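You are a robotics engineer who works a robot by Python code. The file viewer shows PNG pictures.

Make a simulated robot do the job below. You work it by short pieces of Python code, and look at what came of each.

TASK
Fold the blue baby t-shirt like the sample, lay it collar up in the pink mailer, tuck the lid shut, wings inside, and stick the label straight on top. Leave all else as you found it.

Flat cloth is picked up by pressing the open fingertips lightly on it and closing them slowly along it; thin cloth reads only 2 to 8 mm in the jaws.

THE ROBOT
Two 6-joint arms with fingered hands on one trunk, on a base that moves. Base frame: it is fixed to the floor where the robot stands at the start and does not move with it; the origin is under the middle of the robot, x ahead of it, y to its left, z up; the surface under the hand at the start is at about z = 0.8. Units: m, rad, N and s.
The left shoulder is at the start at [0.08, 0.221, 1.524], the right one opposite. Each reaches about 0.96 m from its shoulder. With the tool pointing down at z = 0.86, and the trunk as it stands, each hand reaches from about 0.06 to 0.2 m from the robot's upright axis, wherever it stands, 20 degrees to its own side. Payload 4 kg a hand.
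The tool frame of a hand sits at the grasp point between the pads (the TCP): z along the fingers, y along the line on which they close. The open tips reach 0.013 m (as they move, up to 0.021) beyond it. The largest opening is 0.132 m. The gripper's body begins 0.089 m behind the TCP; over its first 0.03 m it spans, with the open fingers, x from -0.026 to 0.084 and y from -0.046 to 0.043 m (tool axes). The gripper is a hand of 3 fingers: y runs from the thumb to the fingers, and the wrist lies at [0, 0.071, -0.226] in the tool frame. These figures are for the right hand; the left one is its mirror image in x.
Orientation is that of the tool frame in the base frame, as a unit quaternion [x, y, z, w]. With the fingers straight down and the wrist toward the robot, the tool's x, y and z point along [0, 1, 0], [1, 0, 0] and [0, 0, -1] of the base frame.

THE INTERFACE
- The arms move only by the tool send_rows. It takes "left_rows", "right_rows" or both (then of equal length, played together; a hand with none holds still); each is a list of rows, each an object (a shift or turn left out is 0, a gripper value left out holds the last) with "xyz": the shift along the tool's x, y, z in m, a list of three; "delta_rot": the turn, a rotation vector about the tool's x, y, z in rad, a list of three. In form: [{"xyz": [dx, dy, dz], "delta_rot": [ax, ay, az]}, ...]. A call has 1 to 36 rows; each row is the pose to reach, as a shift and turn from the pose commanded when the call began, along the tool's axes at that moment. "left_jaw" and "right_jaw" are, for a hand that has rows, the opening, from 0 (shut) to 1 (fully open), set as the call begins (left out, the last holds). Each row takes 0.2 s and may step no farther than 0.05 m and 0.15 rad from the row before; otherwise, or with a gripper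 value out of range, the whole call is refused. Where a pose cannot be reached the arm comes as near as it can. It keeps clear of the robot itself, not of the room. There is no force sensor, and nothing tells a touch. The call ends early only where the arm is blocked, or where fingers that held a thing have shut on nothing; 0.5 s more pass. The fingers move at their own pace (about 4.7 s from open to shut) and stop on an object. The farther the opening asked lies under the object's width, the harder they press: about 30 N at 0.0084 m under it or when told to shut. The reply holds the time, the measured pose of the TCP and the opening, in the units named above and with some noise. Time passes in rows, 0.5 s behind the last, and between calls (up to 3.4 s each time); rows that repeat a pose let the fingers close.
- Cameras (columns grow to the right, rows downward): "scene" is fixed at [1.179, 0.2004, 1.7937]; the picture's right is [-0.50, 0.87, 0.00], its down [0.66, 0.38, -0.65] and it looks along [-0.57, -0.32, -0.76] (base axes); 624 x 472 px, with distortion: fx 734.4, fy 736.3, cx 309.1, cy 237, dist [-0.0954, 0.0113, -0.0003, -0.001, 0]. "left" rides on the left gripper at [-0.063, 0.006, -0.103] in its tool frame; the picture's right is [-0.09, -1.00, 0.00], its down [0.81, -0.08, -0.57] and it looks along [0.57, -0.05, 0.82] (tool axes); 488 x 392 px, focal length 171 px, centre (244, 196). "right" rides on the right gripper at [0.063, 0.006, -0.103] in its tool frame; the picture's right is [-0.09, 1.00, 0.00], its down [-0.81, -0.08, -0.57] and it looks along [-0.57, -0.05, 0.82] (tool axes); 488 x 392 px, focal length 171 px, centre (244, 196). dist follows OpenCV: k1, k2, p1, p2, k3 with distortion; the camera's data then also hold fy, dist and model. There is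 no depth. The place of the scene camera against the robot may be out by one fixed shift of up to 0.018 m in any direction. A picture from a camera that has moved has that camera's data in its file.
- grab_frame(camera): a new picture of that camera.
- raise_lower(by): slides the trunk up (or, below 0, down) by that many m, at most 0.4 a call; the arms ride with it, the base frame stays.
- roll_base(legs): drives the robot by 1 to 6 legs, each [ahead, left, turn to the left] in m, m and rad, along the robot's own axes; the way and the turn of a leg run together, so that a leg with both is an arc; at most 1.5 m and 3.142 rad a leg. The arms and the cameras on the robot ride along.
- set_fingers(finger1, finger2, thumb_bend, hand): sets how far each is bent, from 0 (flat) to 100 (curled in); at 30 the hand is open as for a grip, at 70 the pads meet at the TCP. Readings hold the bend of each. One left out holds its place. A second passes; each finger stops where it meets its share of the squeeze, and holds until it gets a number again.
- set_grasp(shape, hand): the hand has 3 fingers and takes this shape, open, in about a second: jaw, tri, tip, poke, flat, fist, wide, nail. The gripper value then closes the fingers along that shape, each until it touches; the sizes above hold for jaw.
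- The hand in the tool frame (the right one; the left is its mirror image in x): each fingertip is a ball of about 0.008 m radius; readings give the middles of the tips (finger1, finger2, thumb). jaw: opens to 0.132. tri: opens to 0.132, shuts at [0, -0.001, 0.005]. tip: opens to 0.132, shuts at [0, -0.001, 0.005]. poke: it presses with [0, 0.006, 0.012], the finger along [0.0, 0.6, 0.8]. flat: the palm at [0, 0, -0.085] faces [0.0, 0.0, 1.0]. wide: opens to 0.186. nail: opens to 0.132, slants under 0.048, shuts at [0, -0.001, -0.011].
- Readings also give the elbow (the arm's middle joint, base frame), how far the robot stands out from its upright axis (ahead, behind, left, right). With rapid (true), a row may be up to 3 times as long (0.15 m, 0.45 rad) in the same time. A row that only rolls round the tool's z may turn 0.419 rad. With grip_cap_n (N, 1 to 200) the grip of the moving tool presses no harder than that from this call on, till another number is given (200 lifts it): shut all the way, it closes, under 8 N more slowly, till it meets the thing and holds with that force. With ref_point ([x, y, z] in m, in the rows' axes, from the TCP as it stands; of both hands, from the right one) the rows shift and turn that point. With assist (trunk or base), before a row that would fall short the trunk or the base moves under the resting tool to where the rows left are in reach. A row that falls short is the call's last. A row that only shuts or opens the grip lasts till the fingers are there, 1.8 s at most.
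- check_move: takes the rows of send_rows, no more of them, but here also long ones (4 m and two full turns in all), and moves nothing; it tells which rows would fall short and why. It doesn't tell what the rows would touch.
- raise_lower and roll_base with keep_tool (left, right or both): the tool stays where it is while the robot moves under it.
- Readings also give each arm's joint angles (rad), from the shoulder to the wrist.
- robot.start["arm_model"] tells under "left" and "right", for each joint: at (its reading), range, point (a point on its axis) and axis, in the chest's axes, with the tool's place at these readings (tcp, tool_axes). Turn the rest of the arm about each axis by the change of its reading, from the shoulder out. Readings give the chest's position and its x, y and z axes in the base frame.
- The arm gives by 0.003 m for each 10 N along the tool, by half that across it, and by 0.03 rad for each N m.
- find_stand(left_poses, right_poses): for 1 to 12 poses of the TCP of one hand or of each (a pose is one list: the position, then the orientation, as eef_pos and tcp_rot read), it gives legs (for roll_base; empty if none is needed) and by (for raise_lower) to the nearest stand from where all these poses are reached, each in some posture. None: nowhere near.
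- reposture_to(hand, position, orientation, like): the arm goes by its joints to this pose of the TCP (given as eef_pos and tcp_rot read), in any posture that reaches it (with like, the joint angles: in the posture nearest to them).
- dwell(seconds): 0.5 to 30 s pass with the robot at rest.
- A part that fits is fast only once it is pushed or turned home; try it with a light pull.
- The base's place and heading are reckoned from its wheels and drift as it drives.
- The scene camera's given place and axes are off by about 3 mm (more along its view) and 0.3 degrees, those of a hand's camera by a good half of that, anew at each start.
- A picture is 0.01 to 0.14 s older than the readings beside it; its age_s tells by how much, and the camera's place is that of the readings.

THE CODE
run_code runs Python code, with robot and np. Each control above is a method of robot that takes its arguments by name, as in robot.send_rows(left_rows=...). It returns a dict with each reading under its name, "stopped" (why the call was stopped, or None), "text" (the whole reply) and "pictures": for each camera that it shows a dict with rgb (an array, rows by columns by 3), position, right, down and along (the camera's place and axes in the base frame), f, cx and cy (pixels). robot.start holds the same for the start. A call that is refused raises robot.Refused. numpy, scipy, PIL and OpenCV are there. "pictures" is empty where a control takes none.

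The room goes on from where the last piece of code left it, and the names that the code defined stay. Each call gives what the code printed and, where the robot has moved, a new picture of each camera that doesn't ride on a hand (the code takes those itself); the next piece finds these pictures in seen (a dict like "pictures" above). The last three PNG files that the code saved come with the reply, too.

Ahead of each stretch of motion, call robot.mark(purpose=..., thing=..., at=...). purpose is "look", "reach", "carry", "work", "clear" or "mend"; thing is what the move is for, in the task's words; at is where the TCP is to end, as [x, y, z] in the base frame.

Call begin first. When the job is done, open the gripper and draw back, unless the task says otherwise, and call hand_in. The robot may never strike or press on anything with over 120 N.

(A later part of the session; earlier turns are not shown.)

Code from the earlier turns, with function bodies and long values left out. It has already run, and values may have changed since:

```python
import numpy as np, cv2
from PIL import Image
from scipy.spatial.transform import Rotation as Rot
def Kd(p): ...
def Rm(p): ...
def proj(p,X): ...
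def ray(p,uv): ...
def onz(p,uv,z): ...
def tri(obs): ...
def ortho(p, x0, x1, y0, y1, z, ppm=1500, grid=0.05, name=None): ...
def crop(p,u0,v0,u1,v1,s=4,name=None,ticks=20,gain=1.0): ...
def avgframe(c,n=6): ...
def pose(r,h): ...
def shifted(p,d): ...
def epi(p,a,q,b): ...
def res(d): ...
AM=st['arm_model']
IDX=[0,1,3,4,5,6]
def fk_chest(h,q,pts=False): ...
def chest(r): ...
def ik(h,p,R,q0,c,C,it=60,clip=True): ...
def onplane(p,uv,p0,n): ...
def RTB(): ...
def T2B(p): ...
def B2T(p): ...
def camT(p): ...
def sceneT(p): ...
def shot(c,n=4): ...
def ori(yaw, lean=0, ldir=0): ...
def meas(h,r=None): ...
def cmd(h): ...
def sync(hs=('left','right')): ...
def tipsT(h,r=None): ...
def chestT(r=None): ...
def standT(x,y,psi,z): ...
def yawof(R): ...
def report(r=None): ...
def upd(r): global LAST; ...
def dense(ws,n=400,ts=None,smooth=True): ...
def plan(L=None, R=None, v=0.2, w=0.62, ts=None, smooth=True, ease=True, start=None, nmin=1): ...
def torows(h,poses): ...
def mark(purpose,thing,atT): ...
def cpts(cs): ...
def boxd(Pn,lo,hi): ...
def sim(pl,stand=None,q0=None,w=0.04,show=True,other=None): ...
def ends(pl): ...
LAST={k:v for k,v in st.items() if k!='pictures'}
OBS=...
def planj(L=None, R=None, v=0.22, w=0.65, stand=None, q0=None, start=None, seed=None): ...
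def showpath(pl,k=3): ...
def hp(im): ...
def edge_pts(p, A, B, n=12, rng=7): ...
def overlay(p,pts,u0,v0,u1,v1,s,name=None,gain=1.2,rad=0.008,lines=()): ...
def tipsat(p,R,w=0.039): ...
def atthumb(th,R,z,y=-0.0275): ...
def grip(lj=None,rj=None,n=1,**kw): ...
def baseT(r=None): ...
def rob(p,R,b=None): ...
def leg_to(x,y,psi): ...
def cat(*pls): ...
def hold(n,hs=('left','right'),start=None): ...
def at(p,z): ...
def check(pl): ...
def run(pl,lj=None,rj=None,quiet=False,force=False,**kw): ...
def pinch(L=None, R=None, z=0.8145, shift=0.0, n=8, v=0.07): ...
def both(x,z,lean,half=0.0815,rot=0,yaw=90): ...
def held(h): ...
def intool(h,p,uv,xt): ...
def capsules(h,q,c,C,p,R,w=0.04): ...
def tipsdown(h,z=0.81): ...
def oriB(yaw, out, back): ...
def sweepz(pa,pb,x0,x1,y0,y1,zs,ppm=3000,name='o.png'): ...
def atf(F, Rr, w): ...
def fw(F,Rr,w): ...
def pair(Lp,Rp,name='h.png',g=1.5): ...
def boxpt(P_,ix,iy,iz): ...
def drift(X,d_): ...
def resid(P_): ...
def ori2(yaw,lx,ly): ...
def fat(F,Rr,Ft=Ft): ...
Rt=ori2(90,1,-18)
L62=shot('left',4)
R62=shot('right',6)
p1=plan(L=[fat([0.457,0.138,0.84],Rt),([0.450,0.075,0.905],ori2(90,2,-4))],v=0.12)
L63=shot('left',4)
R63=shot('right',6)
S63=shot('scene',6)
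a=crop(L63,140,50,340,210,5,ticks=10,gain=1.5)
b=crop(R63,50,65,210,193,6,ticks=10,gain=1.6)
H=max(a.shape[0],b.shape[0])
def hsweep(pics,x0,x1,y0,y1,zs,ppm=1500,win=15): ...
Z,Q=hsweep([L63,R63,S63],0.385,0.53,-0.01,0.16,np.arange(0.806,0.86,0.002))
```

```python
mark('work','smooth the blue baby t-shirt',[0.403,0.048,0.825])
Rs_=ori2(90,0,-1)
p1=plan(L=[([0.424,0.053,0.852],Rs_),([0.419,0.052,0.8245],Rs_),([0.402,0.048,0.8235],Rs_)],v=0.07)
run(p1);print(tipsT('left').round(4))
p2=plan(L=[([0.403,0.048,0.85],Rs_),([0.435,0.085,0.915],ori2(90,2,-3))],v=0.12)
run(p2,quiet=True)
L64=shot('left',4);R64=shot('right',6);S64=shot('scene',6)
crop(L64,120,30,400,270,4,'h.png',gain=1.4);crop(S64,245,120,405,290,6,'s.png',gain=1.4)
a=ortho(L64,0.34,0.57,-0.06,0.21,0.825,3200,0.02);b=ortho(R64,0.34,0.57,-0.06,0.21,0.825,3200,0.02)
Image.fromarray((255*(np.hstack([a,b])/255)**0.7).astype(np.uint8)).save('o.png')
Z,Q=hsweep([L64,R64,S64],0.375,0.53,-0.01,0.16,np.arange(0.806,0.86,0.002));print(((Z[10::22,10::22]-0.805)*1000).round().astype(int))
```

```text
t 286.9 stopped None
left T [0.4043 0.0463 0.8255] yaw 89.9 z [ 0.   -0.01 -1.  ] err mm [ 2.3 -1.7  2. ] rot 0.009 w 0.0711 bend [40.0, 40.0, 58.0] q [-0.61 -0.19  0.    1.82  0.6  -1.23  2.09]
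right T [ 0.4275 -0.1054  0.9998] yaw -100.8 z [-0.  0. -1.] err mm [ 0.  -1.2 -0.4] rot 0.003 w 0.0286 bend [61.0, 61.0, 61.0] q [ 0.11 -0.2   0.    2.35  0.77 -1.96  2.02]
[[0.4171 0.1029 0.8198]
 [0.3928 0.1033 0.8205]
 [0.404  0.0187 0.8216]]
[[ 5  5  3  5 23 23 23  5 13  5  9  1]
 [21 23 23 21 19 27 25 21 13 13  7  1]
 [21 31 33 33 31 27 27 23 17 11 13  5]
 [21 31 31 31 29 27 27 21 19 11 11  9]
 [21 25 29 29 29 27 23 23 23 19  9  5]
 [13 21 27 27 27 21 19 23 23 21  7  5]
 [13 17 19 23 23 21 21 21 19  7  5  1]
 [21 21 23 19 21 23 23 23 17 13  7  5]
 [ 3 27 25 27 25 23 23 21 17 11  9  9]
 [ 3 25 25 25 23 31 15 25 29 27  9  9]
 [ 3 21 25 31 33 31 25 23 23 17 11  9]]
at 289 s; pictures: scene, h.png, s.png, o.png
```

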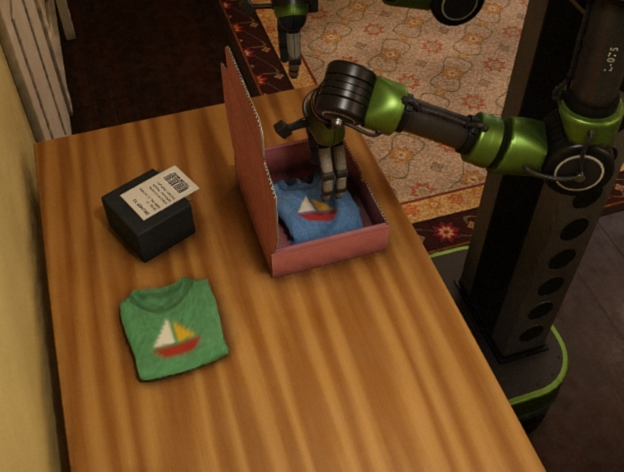

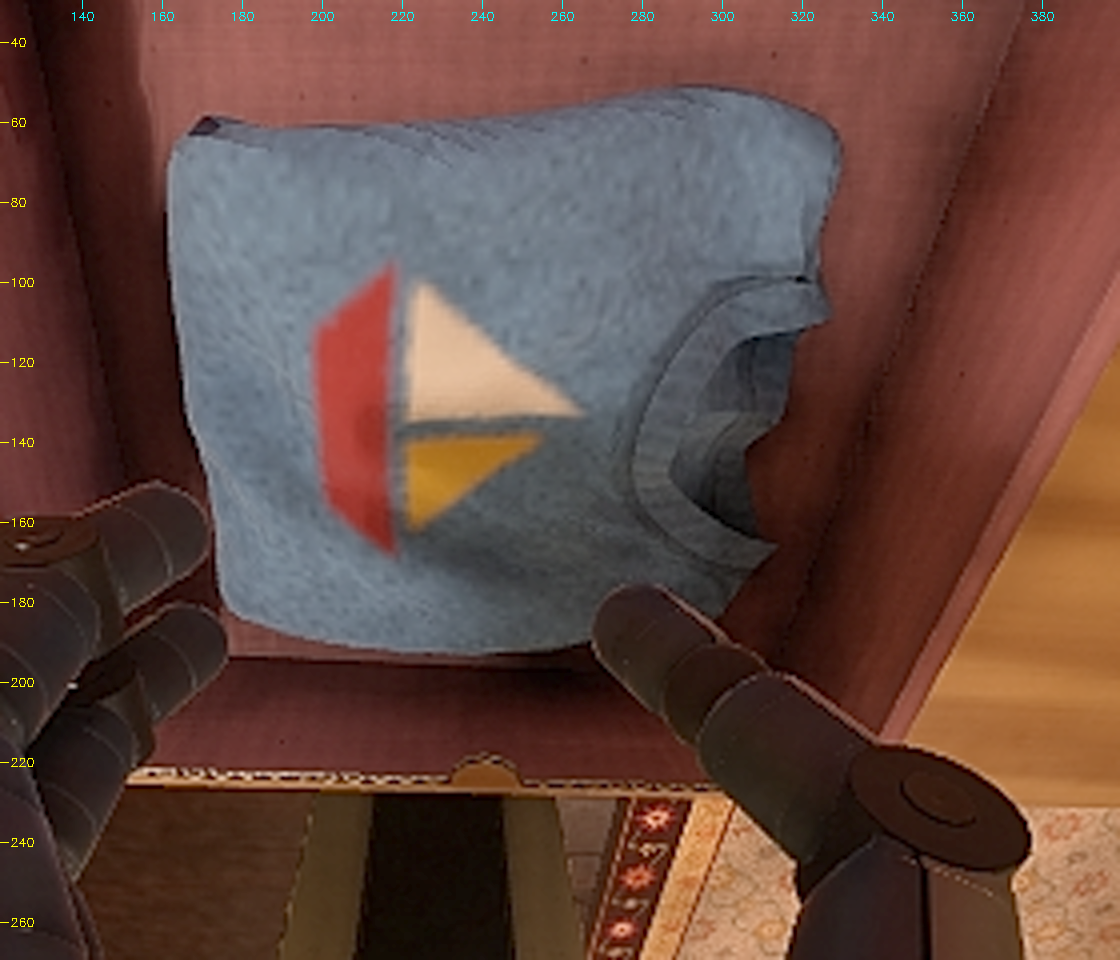

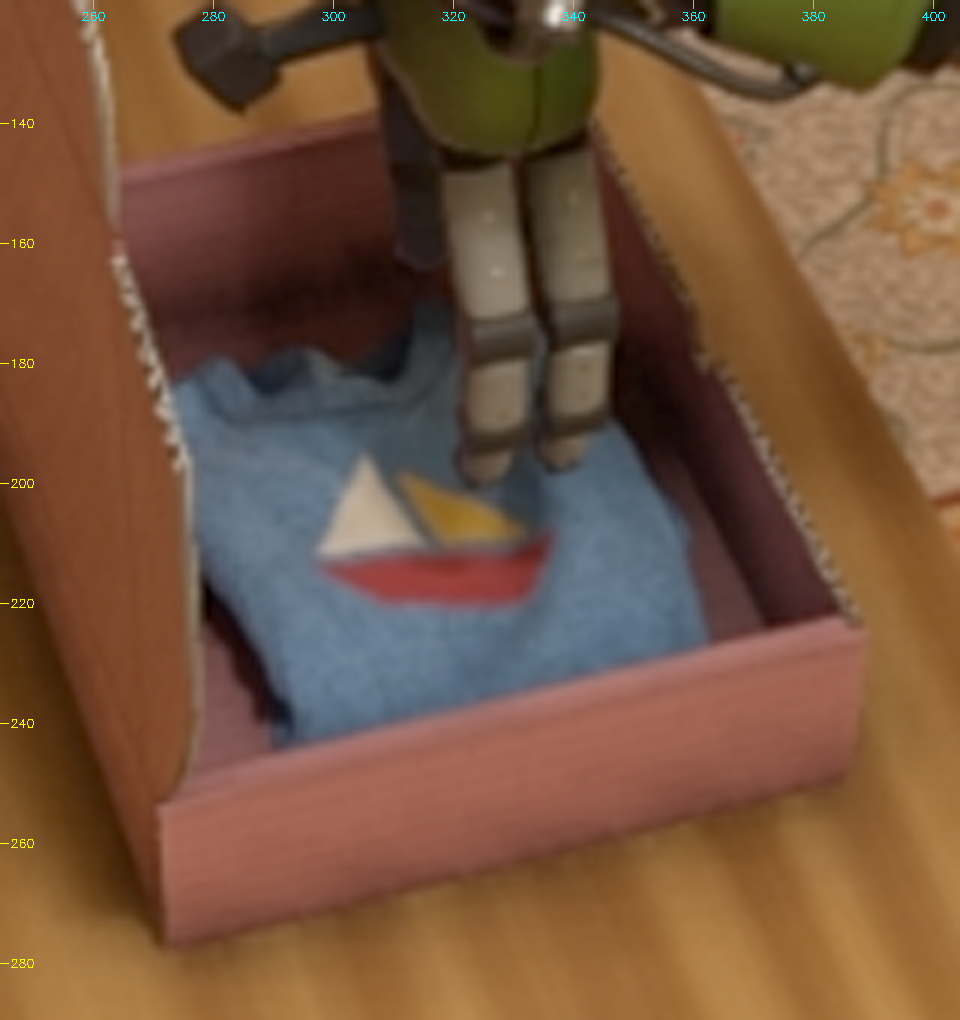

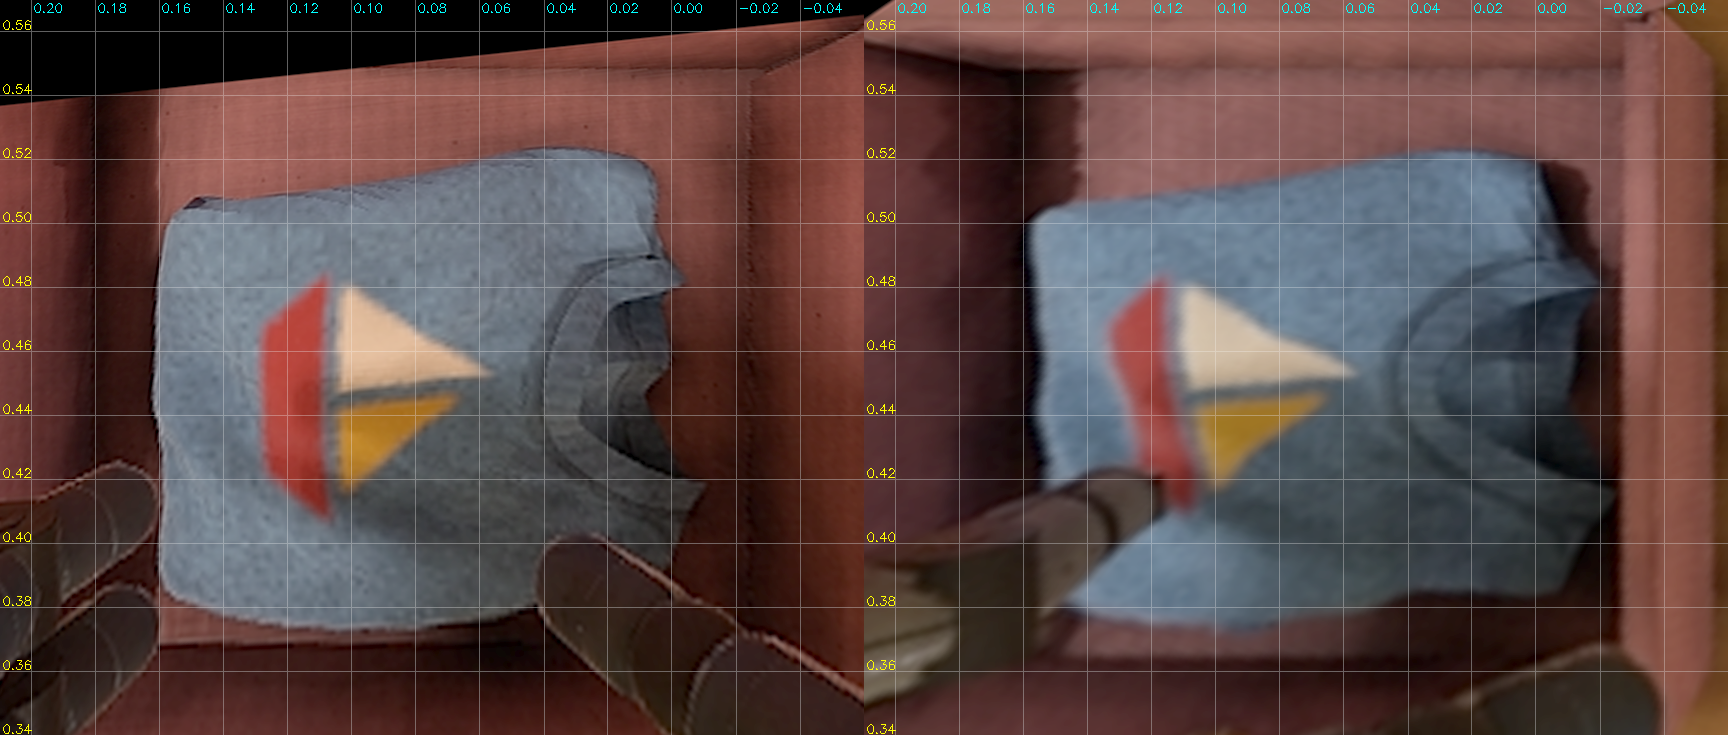

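```python
def orthox(p,x,y0,y1,z0,z1,ppm=2000,grid=0.02):
    H=int((z1-z0)*ppm);W=int((y1-y0)*ppm)
    zs=z1-(np.arange(H)+.5)/ppm;ys=y1-(np.arange(W)+.5)/ppm
    Zz,Y=np.meshgrid(zs,ys,indexing='ij');Pw=np.c_[np.full(Y.size,x),Y.ravel(),Zz.ravel()]
    uv=proj(p,Pw).astype(np.float32);bad=((Pw-p['position'])@np.array(p['along']))<0.01;uv[bad]=-10
    im=cv2.remap(np.ascontiguousarray(p['rgb']),uv[:,0].reshape(H,W),uv[:,1].reshape(H,W),cv2.INTER_CUBIC)
    im=np.ascontiguousarray((255*(im/255)**0.75).astype(np.uint8));ov=im.copy()
    for gz in np.arange(np.ceil(z0/grid)*grid,z1,grid): cv2.line(ov,(0,int((z1-gz)*ppm)),(W,int((z1-gz)*ppm)),(255,255,255),1)
    for gy in np.arange(np.ceil(y0/grid)*grid,y1,grid): cv2.line(ov,(int((y1-gy)*ppm),0),(int((y1-gy)*ppm),H),(255,255,255),1)
    im=cv2.addWeighted(ov,0.2,im,0.8,0)
    for gz in np.arange(np.ceil(z0/grid)*grid,z1,grid): cv2.putText(im,f'{gz:.2f}',(2,int((z1-gz)*ppm)-2),0,0.4,(255,255,0),1)
    for gy in np.arange(np.ceil(y0/grid)*grid,y1,grid)[::2]: cv2.putText(im,f'{gy:.2f}',(int((y1-gy)*ppm)+2,12),0,0.4,(0,255,255),1)
    return im
cands={k:v for k,v in globals().items() if isinstance(v,dict) and 'rgb' in v and 'position' in v and k[0] in 'LR' and k not in('L0','R0')}
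pts=np.array([[0.555,y,z] for y in(-0.09,0.075,0.24) for z in (0.87,1.0,1.11)])
for k,v in cands.items():
    uv=proj(v,pts);fr=(pts-v['position'])@np.array(v['along'])>0.02
    n=(fr&(uv[:,0]>0)&(uv[:,0]<488)&(uv[:,1]>0)&(uv[:,1]<330)).sum()
    if n>=5: print(k,n,np.round(v['position'],2))
Image.fromarray(orthox(S64,0.556,-0.13,0.28,0.79,1.14,2400)).save('o.png')
crop(S64,205,35,300,290,5,'s.png',ticks=10,gain=1.4)
```

```text
at 289 s; pictures: o.png, s.png
```

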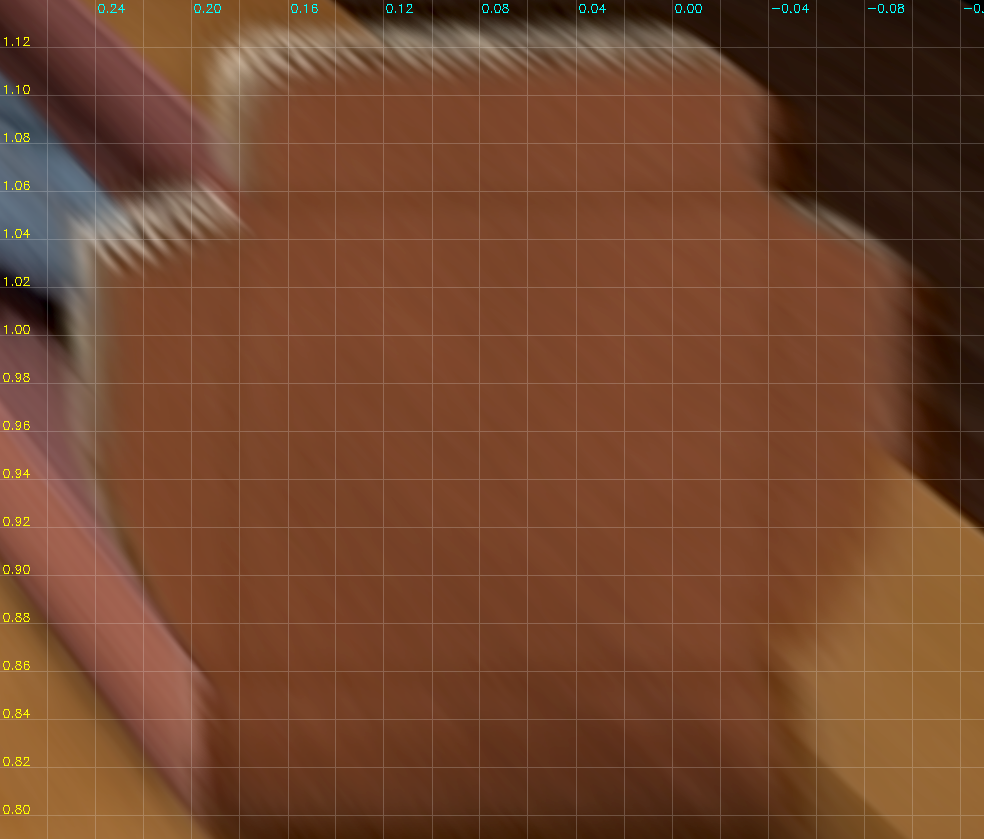

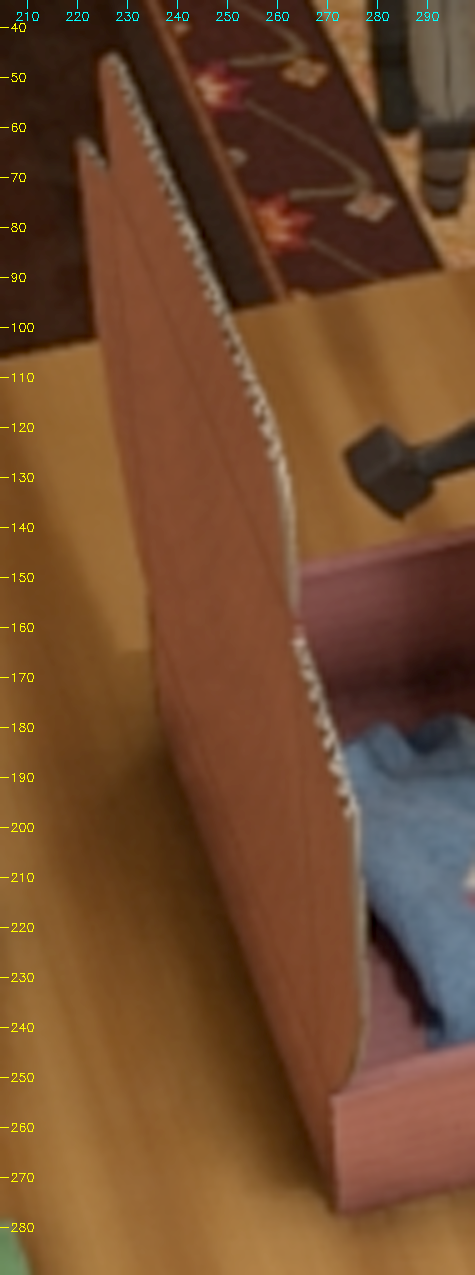

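```python
R65=shot('right',12);L65=shot('left',12)
Image.fromarray(np.hstack([orthox(R65,0.553,-0.11,0.20,0.80,1.0,3000)])).save('o.png')
crop(R65,0,0,200,110,7,'h.png',ticks=10,gain=1.2)
print({k:LAST[k] for k in LAST if 'trunk' in k or 'stands' in k})
def onx(p,uv,x):
    d=np.array(ray(p,uv)).reshape(3);o=np.array(p['position']);return (o+d*(x-o[0])/d[0]).round(4)
for uv in [(143,26),(100,3),(5,89),(160,8),(153,22)]: print(uv,onx(R65,uv,0.553))
```

```text
{'trunk travel left (down, up)': [-0.697, 0.143], 'stands out': [0.45, 0.29, 0.32, 0.31]}
(143, 26) [ 0.553  -0.0393  0.8708]
(100, 3) [ 0.553  -0.0412  0.9338]
(5, 89) [0.553  0.1478 0.8682]
(160, 8) [ 0.553  -0.0671  0.8905]
(153, 22) [ 0.553  -0.0499  0.8698]
at 289 s; pictures: o.png, h.png
```

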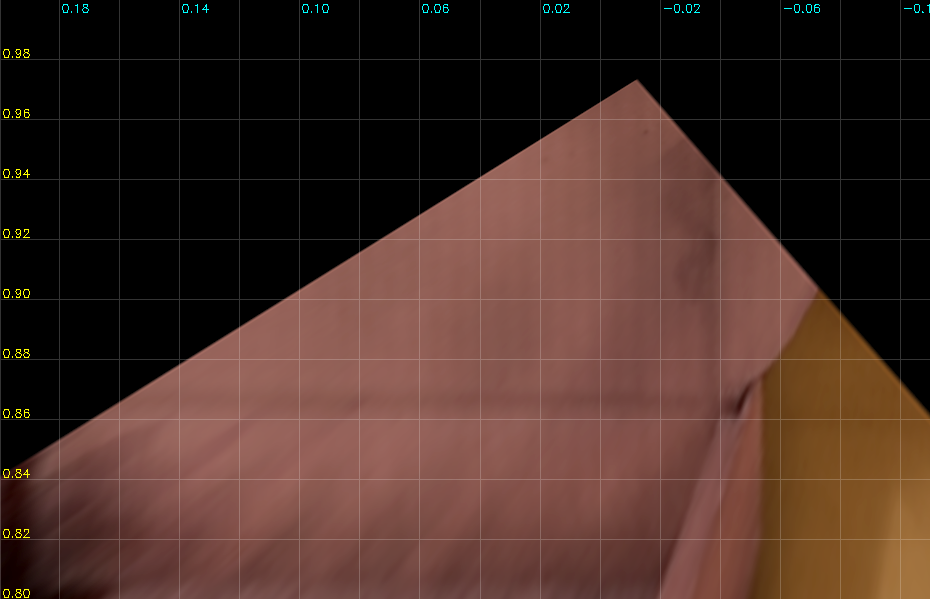

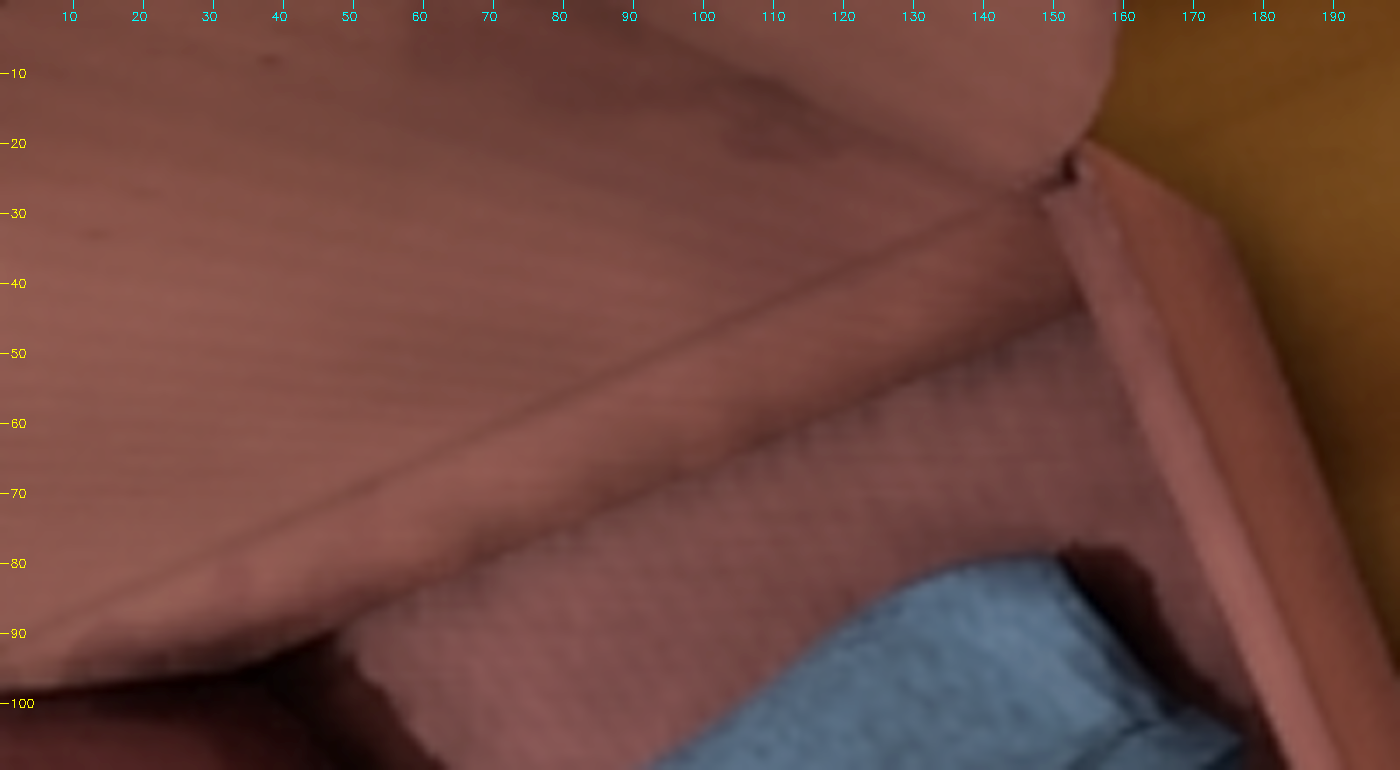

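```python
XH,ZH=0.5545,0.8645;YH={'left':0.1865,'right':-0.037};SG={'left':1,'right':-1}
def lidR(phi): return Rot.from_euler('y',-np.radians(90-phi))
def frameR(y,z):
    y=np.array(y,float);z=np.array(z,float);z/=np.linalg.norm(z);y-=z*(y@z);y/=np.linalg.norm(y)
    return Rot.from_matrix(np.c_[np.cross(y,z),y,z])
def wingpose(h,psi,phi=90,al=45,w=0.036,s=0.157,back=0.0,off=0.0):
    a=np.radians(psi);d=np.array([-np.sin(a),SG[h]*np.cos(a),0]);no=np.array([np.cos(a),SG[h]*np.sin(a),0])
    z=-(np.cos(np.radians(al))*np.array([0,0,1.])+np.sin(np.radians(al))*d)
    P_=w*d+np.array([0,0,s])-back*z+off*no;Rl=lidR(phi)
    return np.array([XH,YH[h],ZH])+Rl.apply(P_),Rl*frameR(no,z)
OBS0=dict(OBS)
c0,C0=chestT()
for dz in (0,0.08,0.13):
  for al in (35,45,55):
    stand=(c0+[0,0,dz],C0);out=[]
    for h in ('left','right'):
        q=np.array(LAST[h+'_joint angles'],float)
        p_,R_=cmd(h);ws=[(p_,R_),wingpose(h,70,al=al,back=0.05),wingpose(h,0,al=al,back=0.05)]
        for pp,rr in zip(*dense(ws,n=30)): q,e=ik(h,pp,rr,q,*stand)
        row=[]
        for psi in (0,40,80,120):
            q,e=ik(h,*wingpose(h,psi,al=al),q,*stand);row.append((round(e,3),q[IDX].round(2).tolist()))
        if h=='left': print(dz,al,h,row)
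```

```text
0 35 left [(np.float64(0.305), [0.24, 0.36, 1.74, 1.02, -2.01, 0.41]), (np.float64(0.082), [0.18, 0.02, 2.07, 1.08, -2.01, 0.93]), (np.float64(0.0), [-0.05, -0.25, 2.33, 0.76, -1.57, 1.43]), (np.float64(0.0), [-0.52, -0.23, 2.32, -0.06, -1.19, 2.38])]
0 45 left [(np.float64(0.283), [0.29, 0.35, 1.65, 1.1, -2.01, 0.31]), (np.float64(0.052), [0.25, -0.04, 2.05, 1.15, -2.01, 0.77]), (np.float64(0.0), [-0.03, -0.37, 2.34, 0.81, -1.37, 1.23]), (np.float64(0.0), [-0.62, -0.3, 2.29, -0.27, -1.03, 2.44])]
0 55 left [(np.float64(0.266), [0.33, 0.34, 1.54, 1.17, -2.01, 0.2]), (np.float64(0.028), [0.31, -0.09, 2.01, 1.23, -2.01, 0.59]), (np.float64(0.0), [-0.02, -0.47, 2.31, 0.91, -1.18, 0.99]), (np.float64(0.0), [-0.72, -0.35, 2.24, -0.52, -0.89, 2.55])]
0.08 35 left [(np.float64(0.225), [0.17, 0.29, 1.56, 0.69, -2.01, 0.07]), (np.float64(0.03), [0.17, -0.04, 1.89, 0.94, -2.01, 0.69]), (np.float64(0.0), [-0.05, -0.32, 2.14, 0.78, -1.38, 1.25]), (np.float64(0.0), [-0.52, -0.3, 2.12, -0.07, -0.94, 2.4])]
0.08 45 left [(np.float64(0.212), [0.23, 0.3, 1.46, 0.78, -2.01, -0.03]), (np.float64(0.008), [0.24, -0.09, 1.86, 1.03, -2.01, 0.53]), (np.float64(0.0), [-0.03, -0.41, 2.13, 0.87, -1.2, 1.03]), (np.float64(0.0), [-0.62, -0.34, 2.09, -0.33, -0.79, 2.53])]
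0.08 55 left [(np.float64(0.202), [0.27, 0.32, 1.33, 0.86, -2.01, -0.15]), (np.float64(0.0), [0.31, -0.12, 1.8, 1.12, -1.99, 0.35]), (np.float64(0.0), [-0.02, -0.48, 2.09, 1.01, -1.05, 0.77]), (np.float64(0.0), [-0.72, -0.37, 2.02, -0.66, -0.69, 2.74])]
0.13 35 left [(np.float64(0.162), [0.14, 0.28, 1.39, 0.56, -2.01, -0.07]), (np.float64(0.0), [0.17, -0.05, 1.75, 0.88, -2.0, 0.56]), (np.float64(0.0), [-0.05, -0.33, 2.0, 0.81, -1.28, 1.14]), (np.float64(0.0), [-0.52, -0.31, 1.99, -0.08, -0.79, 2.42])]
0.13 45 left [(np.float64(0.153), [0.2, 0.3, 1.28, 0.65, -2.01, -0.19]), (np.float64(0.0), [0.24, -0.09, 1.72, 0.98, -1.95, 0.39]), (np.float64(0.0), [-0.03, -0.4, 1.98, 0.92, -1.11, 0.91]), (np.float64(0.0), [-0.62, -0.34, 1.94, -0.39, -0.66, 2.61])]
0.13 55 left [(np.float64(0.145), [0.25, 0.34, 1.13, 0.72, -2.01, -0.33]), (np.float64(0.0), [0.31, -0.11, 1.65, 1.07, -1.92, 0.21]), (np.float64(0.0), [-0.02, -0.46, 1.93, 1.08, -0.98, 0.63]), (np.float64(0.0), [-0.72, -0.36, 1.86, -0.78, -0.58, 2.9])]
at 289 s; pictures: none, as the robot has not moved
```

```python
def wingpose2(h,psi,psh,phi=90,al=70,w=0.036,s=0.13,back=0.0,off=0.0,phh=None):
    p,_=wingpose(h,psi,phi,al,w,s,0,off);_,Rr=wingpose(h,psh,phi if phh is None else phh,al,w,s)
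    return p-Rr.apply([0,0,0.005+back]),Rr
for dz in (0,0.12):
  for al in (55,70,90):
    stand=(c0+[0,0,dz],C0);h='left'
    q=np.array(LAST[h+'_joint angles'],float)
    ws=[cmd(h),wingpose2(h,70,70,al=al,back=0.05),wingpose2(h,0,60,al=al)]
    for pp,rr in zip(*dense(ws,n=30)): q,e=ik(h,pp,rr,q,*stand)
    q1=q.copy();row=[]
    for psh in (50,40,30,20,10):
        q,e=ik(h,*wingpose2(h,0,psh,al=al),q,*stand);row.append((psh,round(float(e),3),round(float(q[5]),2)))
    q=q1;row2=[]
    for psi,psh in ((40,60),(80,80),(100,90),(130,105)):
        q,e=ik(h,*wingpose2(h,psi,psh,al=al),q,*stand);row2.append((round(float(e),3),q[IDX].round(2).tolist()))
    print(dz,al,row,'\n    ',row2)
print([(j.get('range')) for j in AM['left']['joints']] if 'joints' in AM['left'] else AM['left'].keys())
```

```text
0 55 [(50, 0.0, -1.9), (40, 0.022, -2.01), (30, 0.083, -2.01), (20, 0.143, -2.01), (10, 0.2, -2.01)] 
     [(0.0, [0.27, -0.29, 2.12, 1.13, -1.7, 0.65]), (0.0, [-0.01, -0.49, 2.26, 0.94, -1.14, 0.91]), (0.0, [-0.25, -0.51, 2.27, 0.68, -0.84, 1.23]), (0.0, [-0.56, -0.44, 2.23, -0.04, -0.67, 2.04])]
0 70 [(50, 0.0, -1.84), (40, 0.003, -2.01), (30, 0.066, -2.01), (20, 0.127, -2.01), (10, 0.186, -2.01)] 
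     [(0.0, [0.35, -0.35, 2.01, 1.31, -1.62, 0.31]), (0.0, [0.01, -0.57, 2.14, 1.23, -0.94, 0.44]), (0.0, [-0.29, -0.59, 2.16, 1.0, -0.51, 0.74]), (0.0, [-0.67, -0.5, 2.11, -0.58, -0.37, 2.4])]
0 90 [(50, 0.0, -1.82), (40, 0.0, -2.0), (30, 0.062, -2.01), (20, 0.124, -2.01), (10, 0.181, -2.01)] 
     [(0.0, [0.4, -0.35, 1.78, 1.56, -1.62, -0.14]), (0.0, [0.03, -0.56, 1.9, 1.74, -0.92, -0.28]), (0.0, [-0.32, -0.58, 1.91, 2.09, -0.44, -0.56]), (0.436, [-1.05, -0.53, 1.53, 2.86, -0.81, -2.29])]
0.12 55 [(50, 0.0, -1.75), (40, 0.0, -1.91), (30, 0.017, -2.01), (20, 0.063, -2.01), (10, 0.102, -2.01)] 
     [(0.0, [0.27, -0.29, 1.77, 1.11, -1.55, 0.34]), (0.0, [-0.01, -0.46, 1.89, 1.11, -0.96, 0.58]), (0.0, [-0.25, -0.48, 1.9, 0.97, -0.6, 0.86]), (0.0, [-0.56, -0.42, 1.87, -0.09, -0.33, 2.09])]
0.12 70 [(50, 0.0, -1.74), (40, 0.0, -1.91), (30, 0.014, -2.01), (20, 0.059, -2.01), (10, 0.092, -2.01)] 
     [(0.0, [0.35, -0.29, 1.61, 1.3, -1.53, -0.02]), (0.0, [0.01, -0.48, 1.74, 1.48, -0.87, 0.04]), (0.0, [-0.29, -0.5, 1.75, 1.64, -0.42, 0.03]), (0.0, [-0.67, -0.42, 1.7, 1.48, 0.2, 0.38])]
0.12 90 [(50, 0.0, -1.79), (40, 0.0, -1.95), (30, 0.023, -2.01), (20, 0.045, -2.01), (10, 0.045, -2.01)] 
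     [(0.0, [0.4, -0.21, 1.29, 1.55, -1.61, -0.5]), (0.0, [0.03, -0.4, 1.42, 1.96, -1.01, -0.66]), (0.0, [-0.32, -0.42, 1.43, 2.5, -0.66, -1.03]), (0.339, [-0.92, -0.35, 1.16, 2.86, -0.87, -2.02])]
dict_keys(['at', 'range', 'point', 'axis', 'slides', 'tcp', 'tool_axes'])
at 289 s; pictures: none, as the robot has not moved
```

```python
def wingpose3(h,psi,beta=0,phi=90,al=50,w=0.036,s=0.15,back=0.0,off=0.0):
    p,Rr=wingpose(h,psi,phi,al,w,s,0,off)
    Rr=Rr*Rot.from_euler('x',-np.radians(beta))   # tool z swings toward tool +y
    return p-Rr.apply([0,0,0.005+back]),Rr
print(wingpose3('left',0,35)[1].as_matrix().round(2),wingpose3('right',0,35)[1].as_matrix().round(2))
for dz in (0,0.12):
  for al in (35,50,65):
    stand=(c0+[0,0,dz],C0);h='left'
    q=np.array(LAST[h+'_joint angles'],float)
    ws=[cmd(h),wingpose3(h,60,10,al=al,back=0.05),wingpose3(h,0,50,al=al)]
    for pp,rr in zip(*dense(ws,n=30)): q,e=ik(h,pp,rr,q,*stand)
    q1=q.copy();row=[]
    for be in (45,40,35,30,25,20):
        q,e=ik(h,*wingpose3(h,0,be,al=al),q,*stand);row.append((be,round(float(e),3),round(float(q[5]),2)))
    q=q1;row2=[]
    for psi,be in ((40,15),(80,0),(115,0)):
        q,e=ik(h,*wingpose3(h,psi,be,al=al),q,*stand);row2.append((round(float(e),3),q[IDX].round(2).tolist()))
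    print(dz,al,row,'\n    ',row2)
```

```text
[[-0.    0.82  0.57]
 [ 0.64  0.44 -0.63]
 [-0.77  0.37 -0.53]] [[ 0.    0.82  0.57]
 [ 0.64 -0.44  0.63]
 [ 0.77  0.37 -0.53]]
0 35 [(45, 0.0, -1.95), (40, 0.02, -2.01), (35, 0.061, -2.01), (30, 0.101, -2.01), (25, 0.14, -2.01), (20, 0.177, -2.01)] 
     [(0.001, [0.09, -0.12, 2.23, 0.83, -2.01, 0.88]), (0.0, [-0.05, -0.27, 2.33, 0.76, -1.56, 1.42]), (0.0, [-0.48, -0.27, 2.33, 0.05, -1.18, 2.26])]
0 50 [(45, 0.0, -1.92), (40, 0.007, -2.01), (35, 0.044, -2.01), (30, 0.08, -2.01), (25, 0.116, -2.01), (20, 0.15, -2.01)] 
     [(0.0, [0.23, -0.23, 2.2, 1.01, -1.86, 0.63]), (0.0, [-0.02, -0.43, 2.33, 0.86, -1.27, 1.1]), (0.0, [-0.63, -0.38, 2.29, -0.27, -0.89, 2.36])]
0 65 [(45, 0.0, -1.91), (40, 0.0, -2.01), (35, 0.034, -2.01), (30, 0.067, -2.01), (25, 0.101, -2.01), (20, 0.133, -2.01)] 
     [(0.0, [0.34, -0.3, 2.1, 1.21, -1.76, 0.37]), (0.0, [0.0, -0.55, 2.25, 1.09, -1.02, 0.67]), (0.0, [-0.76, -0.44, 2.18, -0.72, -0.68, 2.62])]
0.12 35 [(45, 0.0, -1.66), (40, 0.0, -1.77), (35, 0.0, -1.88), (30, 0.0, -1.97), (25, 0.022, -2.01), (20, 0.055, -2.01)] 
     [(0.0, [0.09, -0.2, 1.94, 0.75, -1.75, 0.61]), (0.0, [-0.05, -0.33, 2.03, 0.8, -1.29, 1.15]), (0.0, [-0.48, -0.33, 2.03, 0.06, -0.81, 2.24])]
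0.12 50 [(45, 0.0, -1.7), (40, 0.0, -1.81), (35, 0.0, -1.9), (30, 0.0, -1.99), (25, 0.024, -2.01), (20, 0.054, -2.01)] 
     [(0.0, [0.23, -0.27, 1.88, 0.95, -1.65, 0.33]), (0.0, [-0.02, -0.45, 1.99, 0.99, -1.05, 0.79]), (0.0, [-0.63, -0.39, 1.95, -0.4, -0.55, 2.53])]
0.12 65 [(45, 0.0, -1.76), (40, 0.0, -1.85), (35, 0.0, -1.94), (30, 0.004, -2.01), (25, 0.032, -2.01), (20, 0.059, -2.01)] 
     [(0.0, [0.34, -0.28, 1.73, 1.17, -1.63, 0.04]), (0.0, [0.0, -0.5, 1.87, 1.31, -0.9, 0.29]), (0.0, [-0.76, -0.4, 1.81, 1.98, 0.47, -0.01])]
at 289 s; pictures: none, as the robot has not moved
```

```python
AL=60;SW=0.145
OBS['lid']=([0.553,-0.038,0.8],[0.557,0.187,1.12]);OBS['wings']=([0.553,-0.094,0.87],[0.557,0.243,1.052])
def pre(h): return wingpose3(h,0,52,al=AL,w=0.088,s=SW+0.012)
def mid(h):
    p,Rr=wingpose3(h,45,25,al=50,w=0.14,s=SW+0.01);return p,Rr
print(pre('left')[0],mid('left')[0])
WL=[([0.425,0.13,0.955],ori(88,12,0)),mid('left'),pre('left')]
WR=[([0.432,-0.11,1.0],ori(-92,14,0)),mid('right'),pre('right')]
pl=plan(L=WL,R=WR,v=0.2)
q=sim(pl,w=0.04);print(check(pl))
p2=plan(L=[wingpose3('left',0,44,al=AL,w=0.037,s=SW)],R=[wingpose3('right',0,44,al=AL,w=0.037,s=SW)],start=ends(pl),v=0.07)
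q=sim(p2,q0=q,w=0.04)
path=lambda h:[wingpose3(h,ps_,be,al=AL,w=0.037,s=SW) for ps_,be in ((15,32),(30,20),(45,10),(60,3),(75,0),(90,0),(100,0),(112,0))]
p3=plan(L=path('left'),R=path('right'),start=ends(p2),v=0.07)
q=sim(p3,q0=q,w=0.003);print(check(cat(pl,p2,p3)))
```

```text
[0.55055995 0.27716589 1.02303915] [0.45155625 0.28645539 1.02241282]
rows 15 {'left-lid': (0.043, (0, 'cam')), 'left-wings': (0.012, (14, 'thd')), 'left-box': (0.045, (0, 'f2d')), 'right-wings': (0.012, (14, 'thd'))}
  left ikerr 0.0000 min [-0.43 -0.53  2.01  0.57 -1.92 -0.01] max [ 0.57 -0.18  2.48  1.11 -1.51  2.06] end [ 0.5  -0.18  2.01  1.11 -1.92 -0.01] maxstep 0.24
  right ikerr 0.0000 min [ 0.12 -0.51  2.    0.76 -1.94 -0.01] max [ 0.58 -0.17  2.47  1.11 -1.82  1.95] end [ 0.51 -0.17  2.    1.11 -1.93 -0.01] maxstep 0.18
left hand would fall short: row 8, 9, 10, 11, 12, 13, 14, 15 (row 8: the arm would meet the robot's body; short by 0.01 m and 0.052 rad; another posture of the arm reaches the last pose; with assist the robot looks for a place from which the rows are in reach)
right hand would fall short: row 7, 8, 9, 10, 11, 12, 13, 14, 15 (row 7: the arm would meet the robot's body; short by 0.009 m and 0.175 rad; another posture of the arm reaches the last pose; with assist the robot looks for a place from which the rows are in reach)
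left 
False
rows 5 {'left-lid': (0.019, (4, 'thd')), 'left-wings': (0.006, (4, 'f1m')), 'right-lid': (0.019, (4, 'thd')), 'right-wings': (0.006, (4, 'f1m'))}
  left ikerr 0.0000 min [ 0.36 -0.18  1.97  1.1  -1.93 -0.  ] max [ 0.48 -0.15  2.01  1.11 -1.92  0.05] end [ 0.36 -0.15  1.97  1.1  -1.93  0.05] maxstep 0.04
  right ikerr 0.0000 min [ 0.37 -0.17  1.97  1.1  -1.94 -0.01] max [ 0.49 -0.15  2.    1.11 -1.93  0.04] end [ 0.37 -0.15  1.97  1.1  -1.94  0.04] maxstep 0.04
rows 13 {'left-lid': (0.021, (12, 'thd')), 'left-wings': (-0.008, (0, 'f2d')), 'right-lid': (0.021, (12, 'thd')), 'right-wings': (-0.008, (0, 'f2d')), 'arms': (0.015, (12, 'neck', 'neck'))}
  left ikerr 0.0000 min [-0.69 -0.55  2.   -0.46 -1.92  0.12] max [ 0.35 -0.17  2.29  1.16 -0.57  2.42] end [-0.69 -0.45  2.23 -0.46 -0.67  2.42] maxstep 0.46
  right ikerr 0.0000 min [-0.67 -0.55  1.99 -0.43 -1.94  0.12] max [ 0.36 -0.16  2.29  1.16 -0.58  2.38] end [-0.67 -0.46  2.24 -0.43 -0.66  2.38] maxstep 0.45
left hand would fall short: row 8, 9, 10, 11, 12, 13, 14, 15, 16, 17, 18, 19, 20, 21, 22, 23, 24, 25 (row 8: the arm would meet the robot's body; short by 0.01 m and 0.052 rad; another posture of the arm reaches the last pose; with assist the robot looks for a place from which the rows are in reach)
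right hand would fall short: row 7, 8, 9, 10, 11, 12, 13, 14, 15, 16, 17, 18, 19, 20, 21, 22, 23, 24, 25, 26 (row 7: the arm would meet the robot's body; short by 0.009 m and 0.175 rad; another posture of the arm reaches the last pose; with assist the robot looks for a place from which the rows are in reach)
left 
False
at 289 s; pictures: scene
```

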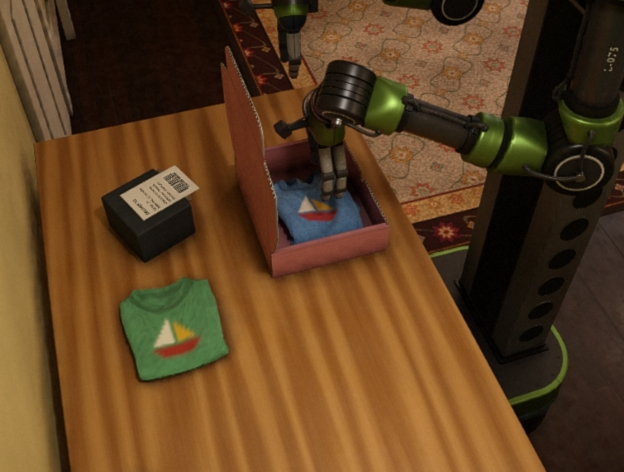

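```python
def qs_along(pl,h,stand=None,q0=None):
    stand=stand or chestT();q=np.array(q0 if q0 is not None else LAST[h+'_joint angles'],float);o=[]
    for p_,R_ in pl[h]:
        q,e=ik(h,p_,R_,q,*stand);o.append(q[IDX].round(2).tolist())
    return o
print(qs_along(pl,'left')[5:9]);print(qs_along(pl,'right')[4:8])
def midp(h):
    p,Rr=wingpose3(h,40,25,al=45,w=0.1,s=SW);return np.array([0.492,YH[h]+SG[h]*0.06,1.005]),Rr
WL=[([0.455,0.135,0.955],ori(85,14,-5)),midp('left'),([0.52,YH['left']+0.095,1.02],wingpose3('left',15,42,al=55)[1]),pre('left')]
WR=[([0.45,-0.10,1.0],ori(-88,16,5)),midp('right'),([0.52,YH['right']-0.095,1.02],wingpose3('right',15,42,al=55)[1]),pre('right')]
pl=plan(L=WL,R=WR,v=0.2)
q=sim(pl,w=0.04);print(check(pl));print(check(cat(pl,p2,p3)))
```

```text
[[-0.05, -0.48, 2.46, 0.7, -1.6, 1.35], [0.12, -0.51, 2.48, 0.77, -1.67, 1.11], [0.29, -0.53, 2.48, 0.83, -1.74, 0.88], [0.42, -0.52, 2.46, 0.89, -1.8, 0.67]]
[[0.23, -0.4, 2.45, 0.8, -1.82, 1.34], [0.29, -0.44, 2.46, 0.82, -1.82, 1.17], [0.35, -0.47, 2.47, 0.85, -1.82, 1.0], [0.42, -0.49, 2.46, 0.88, -1.83, 0.82]]
rows 15 {'left-lid': (0.036, (0, 'cam')), 'left-wings': (0.012, (14, 'thd')), 'left-box': (0.044, (0, 'f2d')), 'right-wings': (0.012, (14, 'thd'))}
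  left ikerr 0.0000 min [-0.41 -0.4   2.01  0.62 -1.92 -0.01] max [ 0.51 -0.18  2.35  1.11 -1.51  2.04] end [ 0.5  -0.18  2.01  1.11 -1.92 -0.01] maxstep 0.20
  right ikerr 0.0000 min [ 0.11 -0.39  2.    0.77 -1.94 -0.01] max [ 0.52 -0.17  2.38  1.11 -1.77  1.96] end [ 0.51 -0.17  2.    1.11 -1.93 -0.01] maxstep 0.18
True
True
at 289 s; pictures: scene
```

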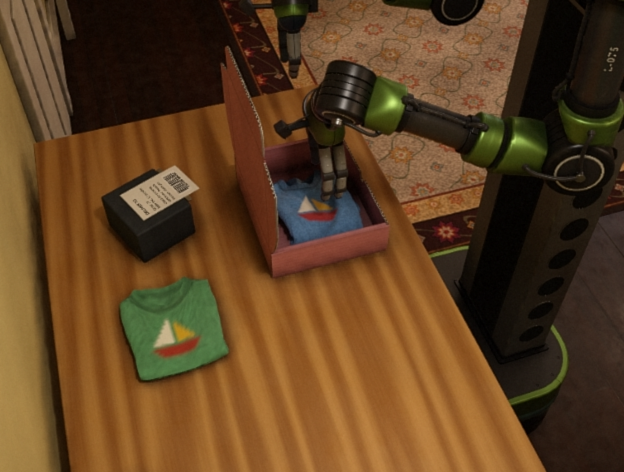

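```python
mark('reach','wings of the pink mailer',wingpose3('right',0,44,al=AL,w=0.037,s=SW)[0])
run(pl,lj=0.04/0.132,rj=0.04/0.132)
L66=shot('left',6);R66=shot('right',6);S66=shot('scene',6)
def wingline(h,psi=0,phi=90):
    a=np.radians(psi);d=np.array([-np.sin(a),SG[h]*np.cos(a),0]);Rl=lidR(phi)
    pr=[(0,0),(0.003,0.008),(0.02,0.022),(0.06,0.042),(0.1,0.054),(0.173,0.056),(0.19,0),(0,0)]
    return np.array([np.array([XH,YH[h],ZH])+Rl.apply(w*d+[0,0,s]) for s,w in pr])
def lidline(phi=90,th=0):
    Rl=lidR(phi);a=np.radians(th);f=np.array([-np.sin(a),0,np.cos(a)])*0.058;o=np.array([XH,0,ZH]);S_=0.196
    return np.array([o+[0,y,0]+Rl.apply(v_) for y,v_ in [(0.1865,[0,0,0]),(0.1865,[0,0,S_]),(0.1865,f+[0,0,S_]),(-0.037,f+[0,0,S_]),(-0.037,[0,0,S_]),(0.1865,[0,0,S_]),(-0.037,[0,0,S_]),(-0.037,[0,0,0])]])
def dens(ln): return np.vstack([np.linspace(a,b,12) for a,b in zip(ln[:-1],ln[1:])])
def ovl(p,lines,s=2,gain=1.3,box=None):
    H,W=p['rgb'].shape[:2];u0,v0,u1,v1=box or (0,0,W,H)
    im=np.ascontiguousarray(crop(p,u0,v0,u1,v1,s,None,ticks=20 if s>=3 else 40,gain=gain))
    for ln in lines:
        X=dens(ln);ok=((X-p['position'])@np.array(p['along']))>0.02
        uv=(proj(p,X)-[u0,v0]+.5)*s
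        for a,b,k1,k2 in zip(uv[:-1],uv[1:],ok[:-1],ok[1:]):
            if k1 and k2 and np.abs(np.r_[a,b]).max()<5000: cv2.line(im,tuple(a.astype(int).tolist()),tuple(b.astype(int).tolist()),(0,255,0),1)
    return im
lines=[wingline('left'),wingline('right'),lidline()]
Image.fromarray(np.hstack([ovl(L66,lines),ovl(R66,lines)])).save('h.png')
```

```text
t 292.2 stopped None
left T [0.5504 0.2756 1.0231] yaw 48.1 z [ 0.79 -0.53 -0.3 ] err mm [-0.2 -1.5  0.1] rot 0.004 w 0.0406 bend [58.0, 58.0, 58.0] q [ 0.5  -0.2   0.    2.02  1.12 -1.92 -0.01]
right T [ 0.5501 -0.1287  1.0236] yaw -48.1 z [ 0.79  0.53 -0.31] err mm [-0.4 -1.1  0.6] rot 0.003 w 0.0384 bend [58.0, 58.0, 58.0] q [ 0.52 -0.19  0.    2.02  1.12 -1.93 -0.02]
at 292 s; pictures: scene, h.png
```

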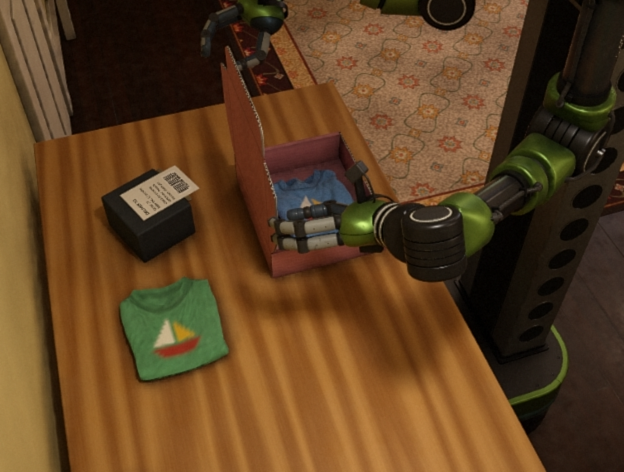

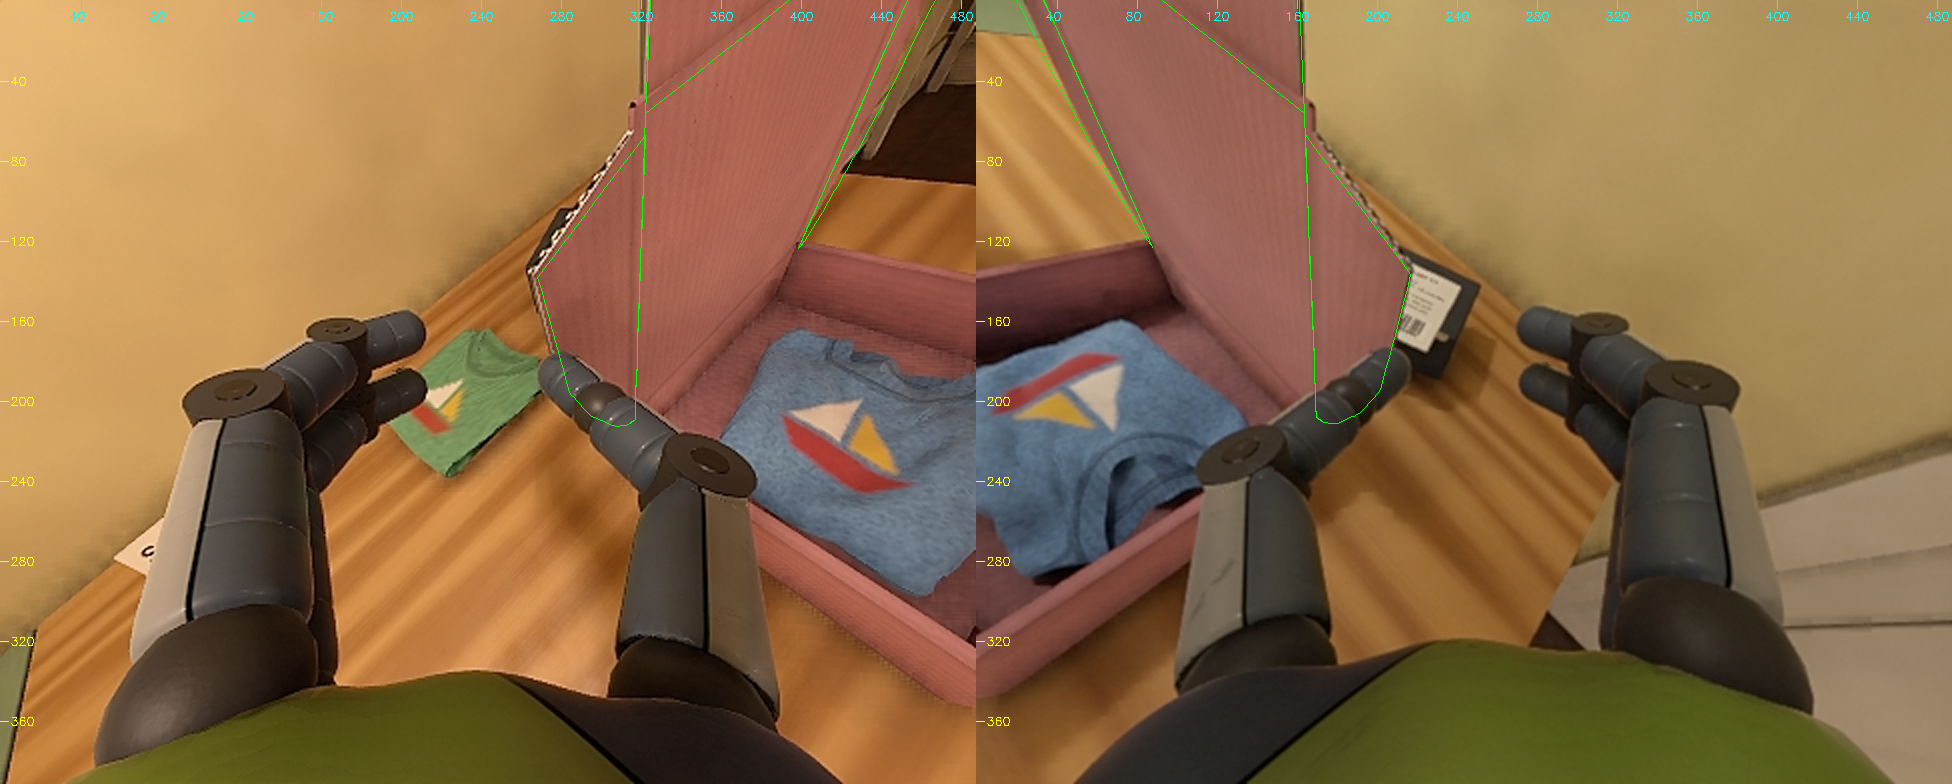

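```python
p2=plan(L=[wingpose3('left',0,44,al=AL,w=0.037,s=SW)],R=[wingpose3('right',0,44,al=AL,w=0.037,s=SW)],v=0.09)
run(p2,lj=0.028/0.132,rj=0.028/0.132,quiet=True)
L67=shot('left',3);R67=shot('right',3)
Image.fromarray(np.hstack([ovl(L67,lines,4,box=(130,60,370,290)),ovl(R67,lines,4,box=(120,60,360,290))])).save('h.png')
print(tipsT('left').round(4),tipsT('right').round(4))
seq=[(8,37),(19,27),(30,18),(41,10),(51,5),(60,2),(68,0),(76,0),(84,0),(92,0),(100,0),(107,0),(112,0),(114,0)]
p3={h:[wingpose3(h,ps_,be,al=AL,w=0.037,s=SW) for ps_,be in seq] for h in ('left','right')}
sim(p3,w=0.003);print(check(p3))
```

```text
[[0.5699 0.2303 1.0273]
 [0.5706 0.2419 1.0062]
 [0.5374 0.2103 1.0015]] [[ 0.5704 -0.0829  1.0273]
 [ 0.5707 -0.0936  1.0067]
 [ 0.537  -0.0612  1.0019]]
rows 14 {'left-lid': (0.02, (13, 'thd')), 'left-wings': (-0.008, (0, 'f2d')), 'right-lid': (0.02, (13, 'thd')), 'right-wings': (-0.008, (0, 'f2d')), 'arms': (0.005, (13, 'neck', 'neck'))}
  left ikerr 0.0000 min [-0.71 -0.56  2.   -0.53 -1.94  0.14] max [ 0.35 -0.17  2.29  1.18 -0.58  2.5 ] end [-0.71 -0.43  2.22 -0.53 -0.71  2.5 ] maxstep 0.49
  right ikerr 0.0000 min [-0.69 -0.56  2.   -0.5  -1.95  0.13] max [ 0.36 -0.16  2.29  1.18 -0.59  2.47] end [-0.69 -0.44  2.22 -0.5  -0.69  2.47] maxstep 0.48
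True
at 294 s; pictures: scene, h.png
```

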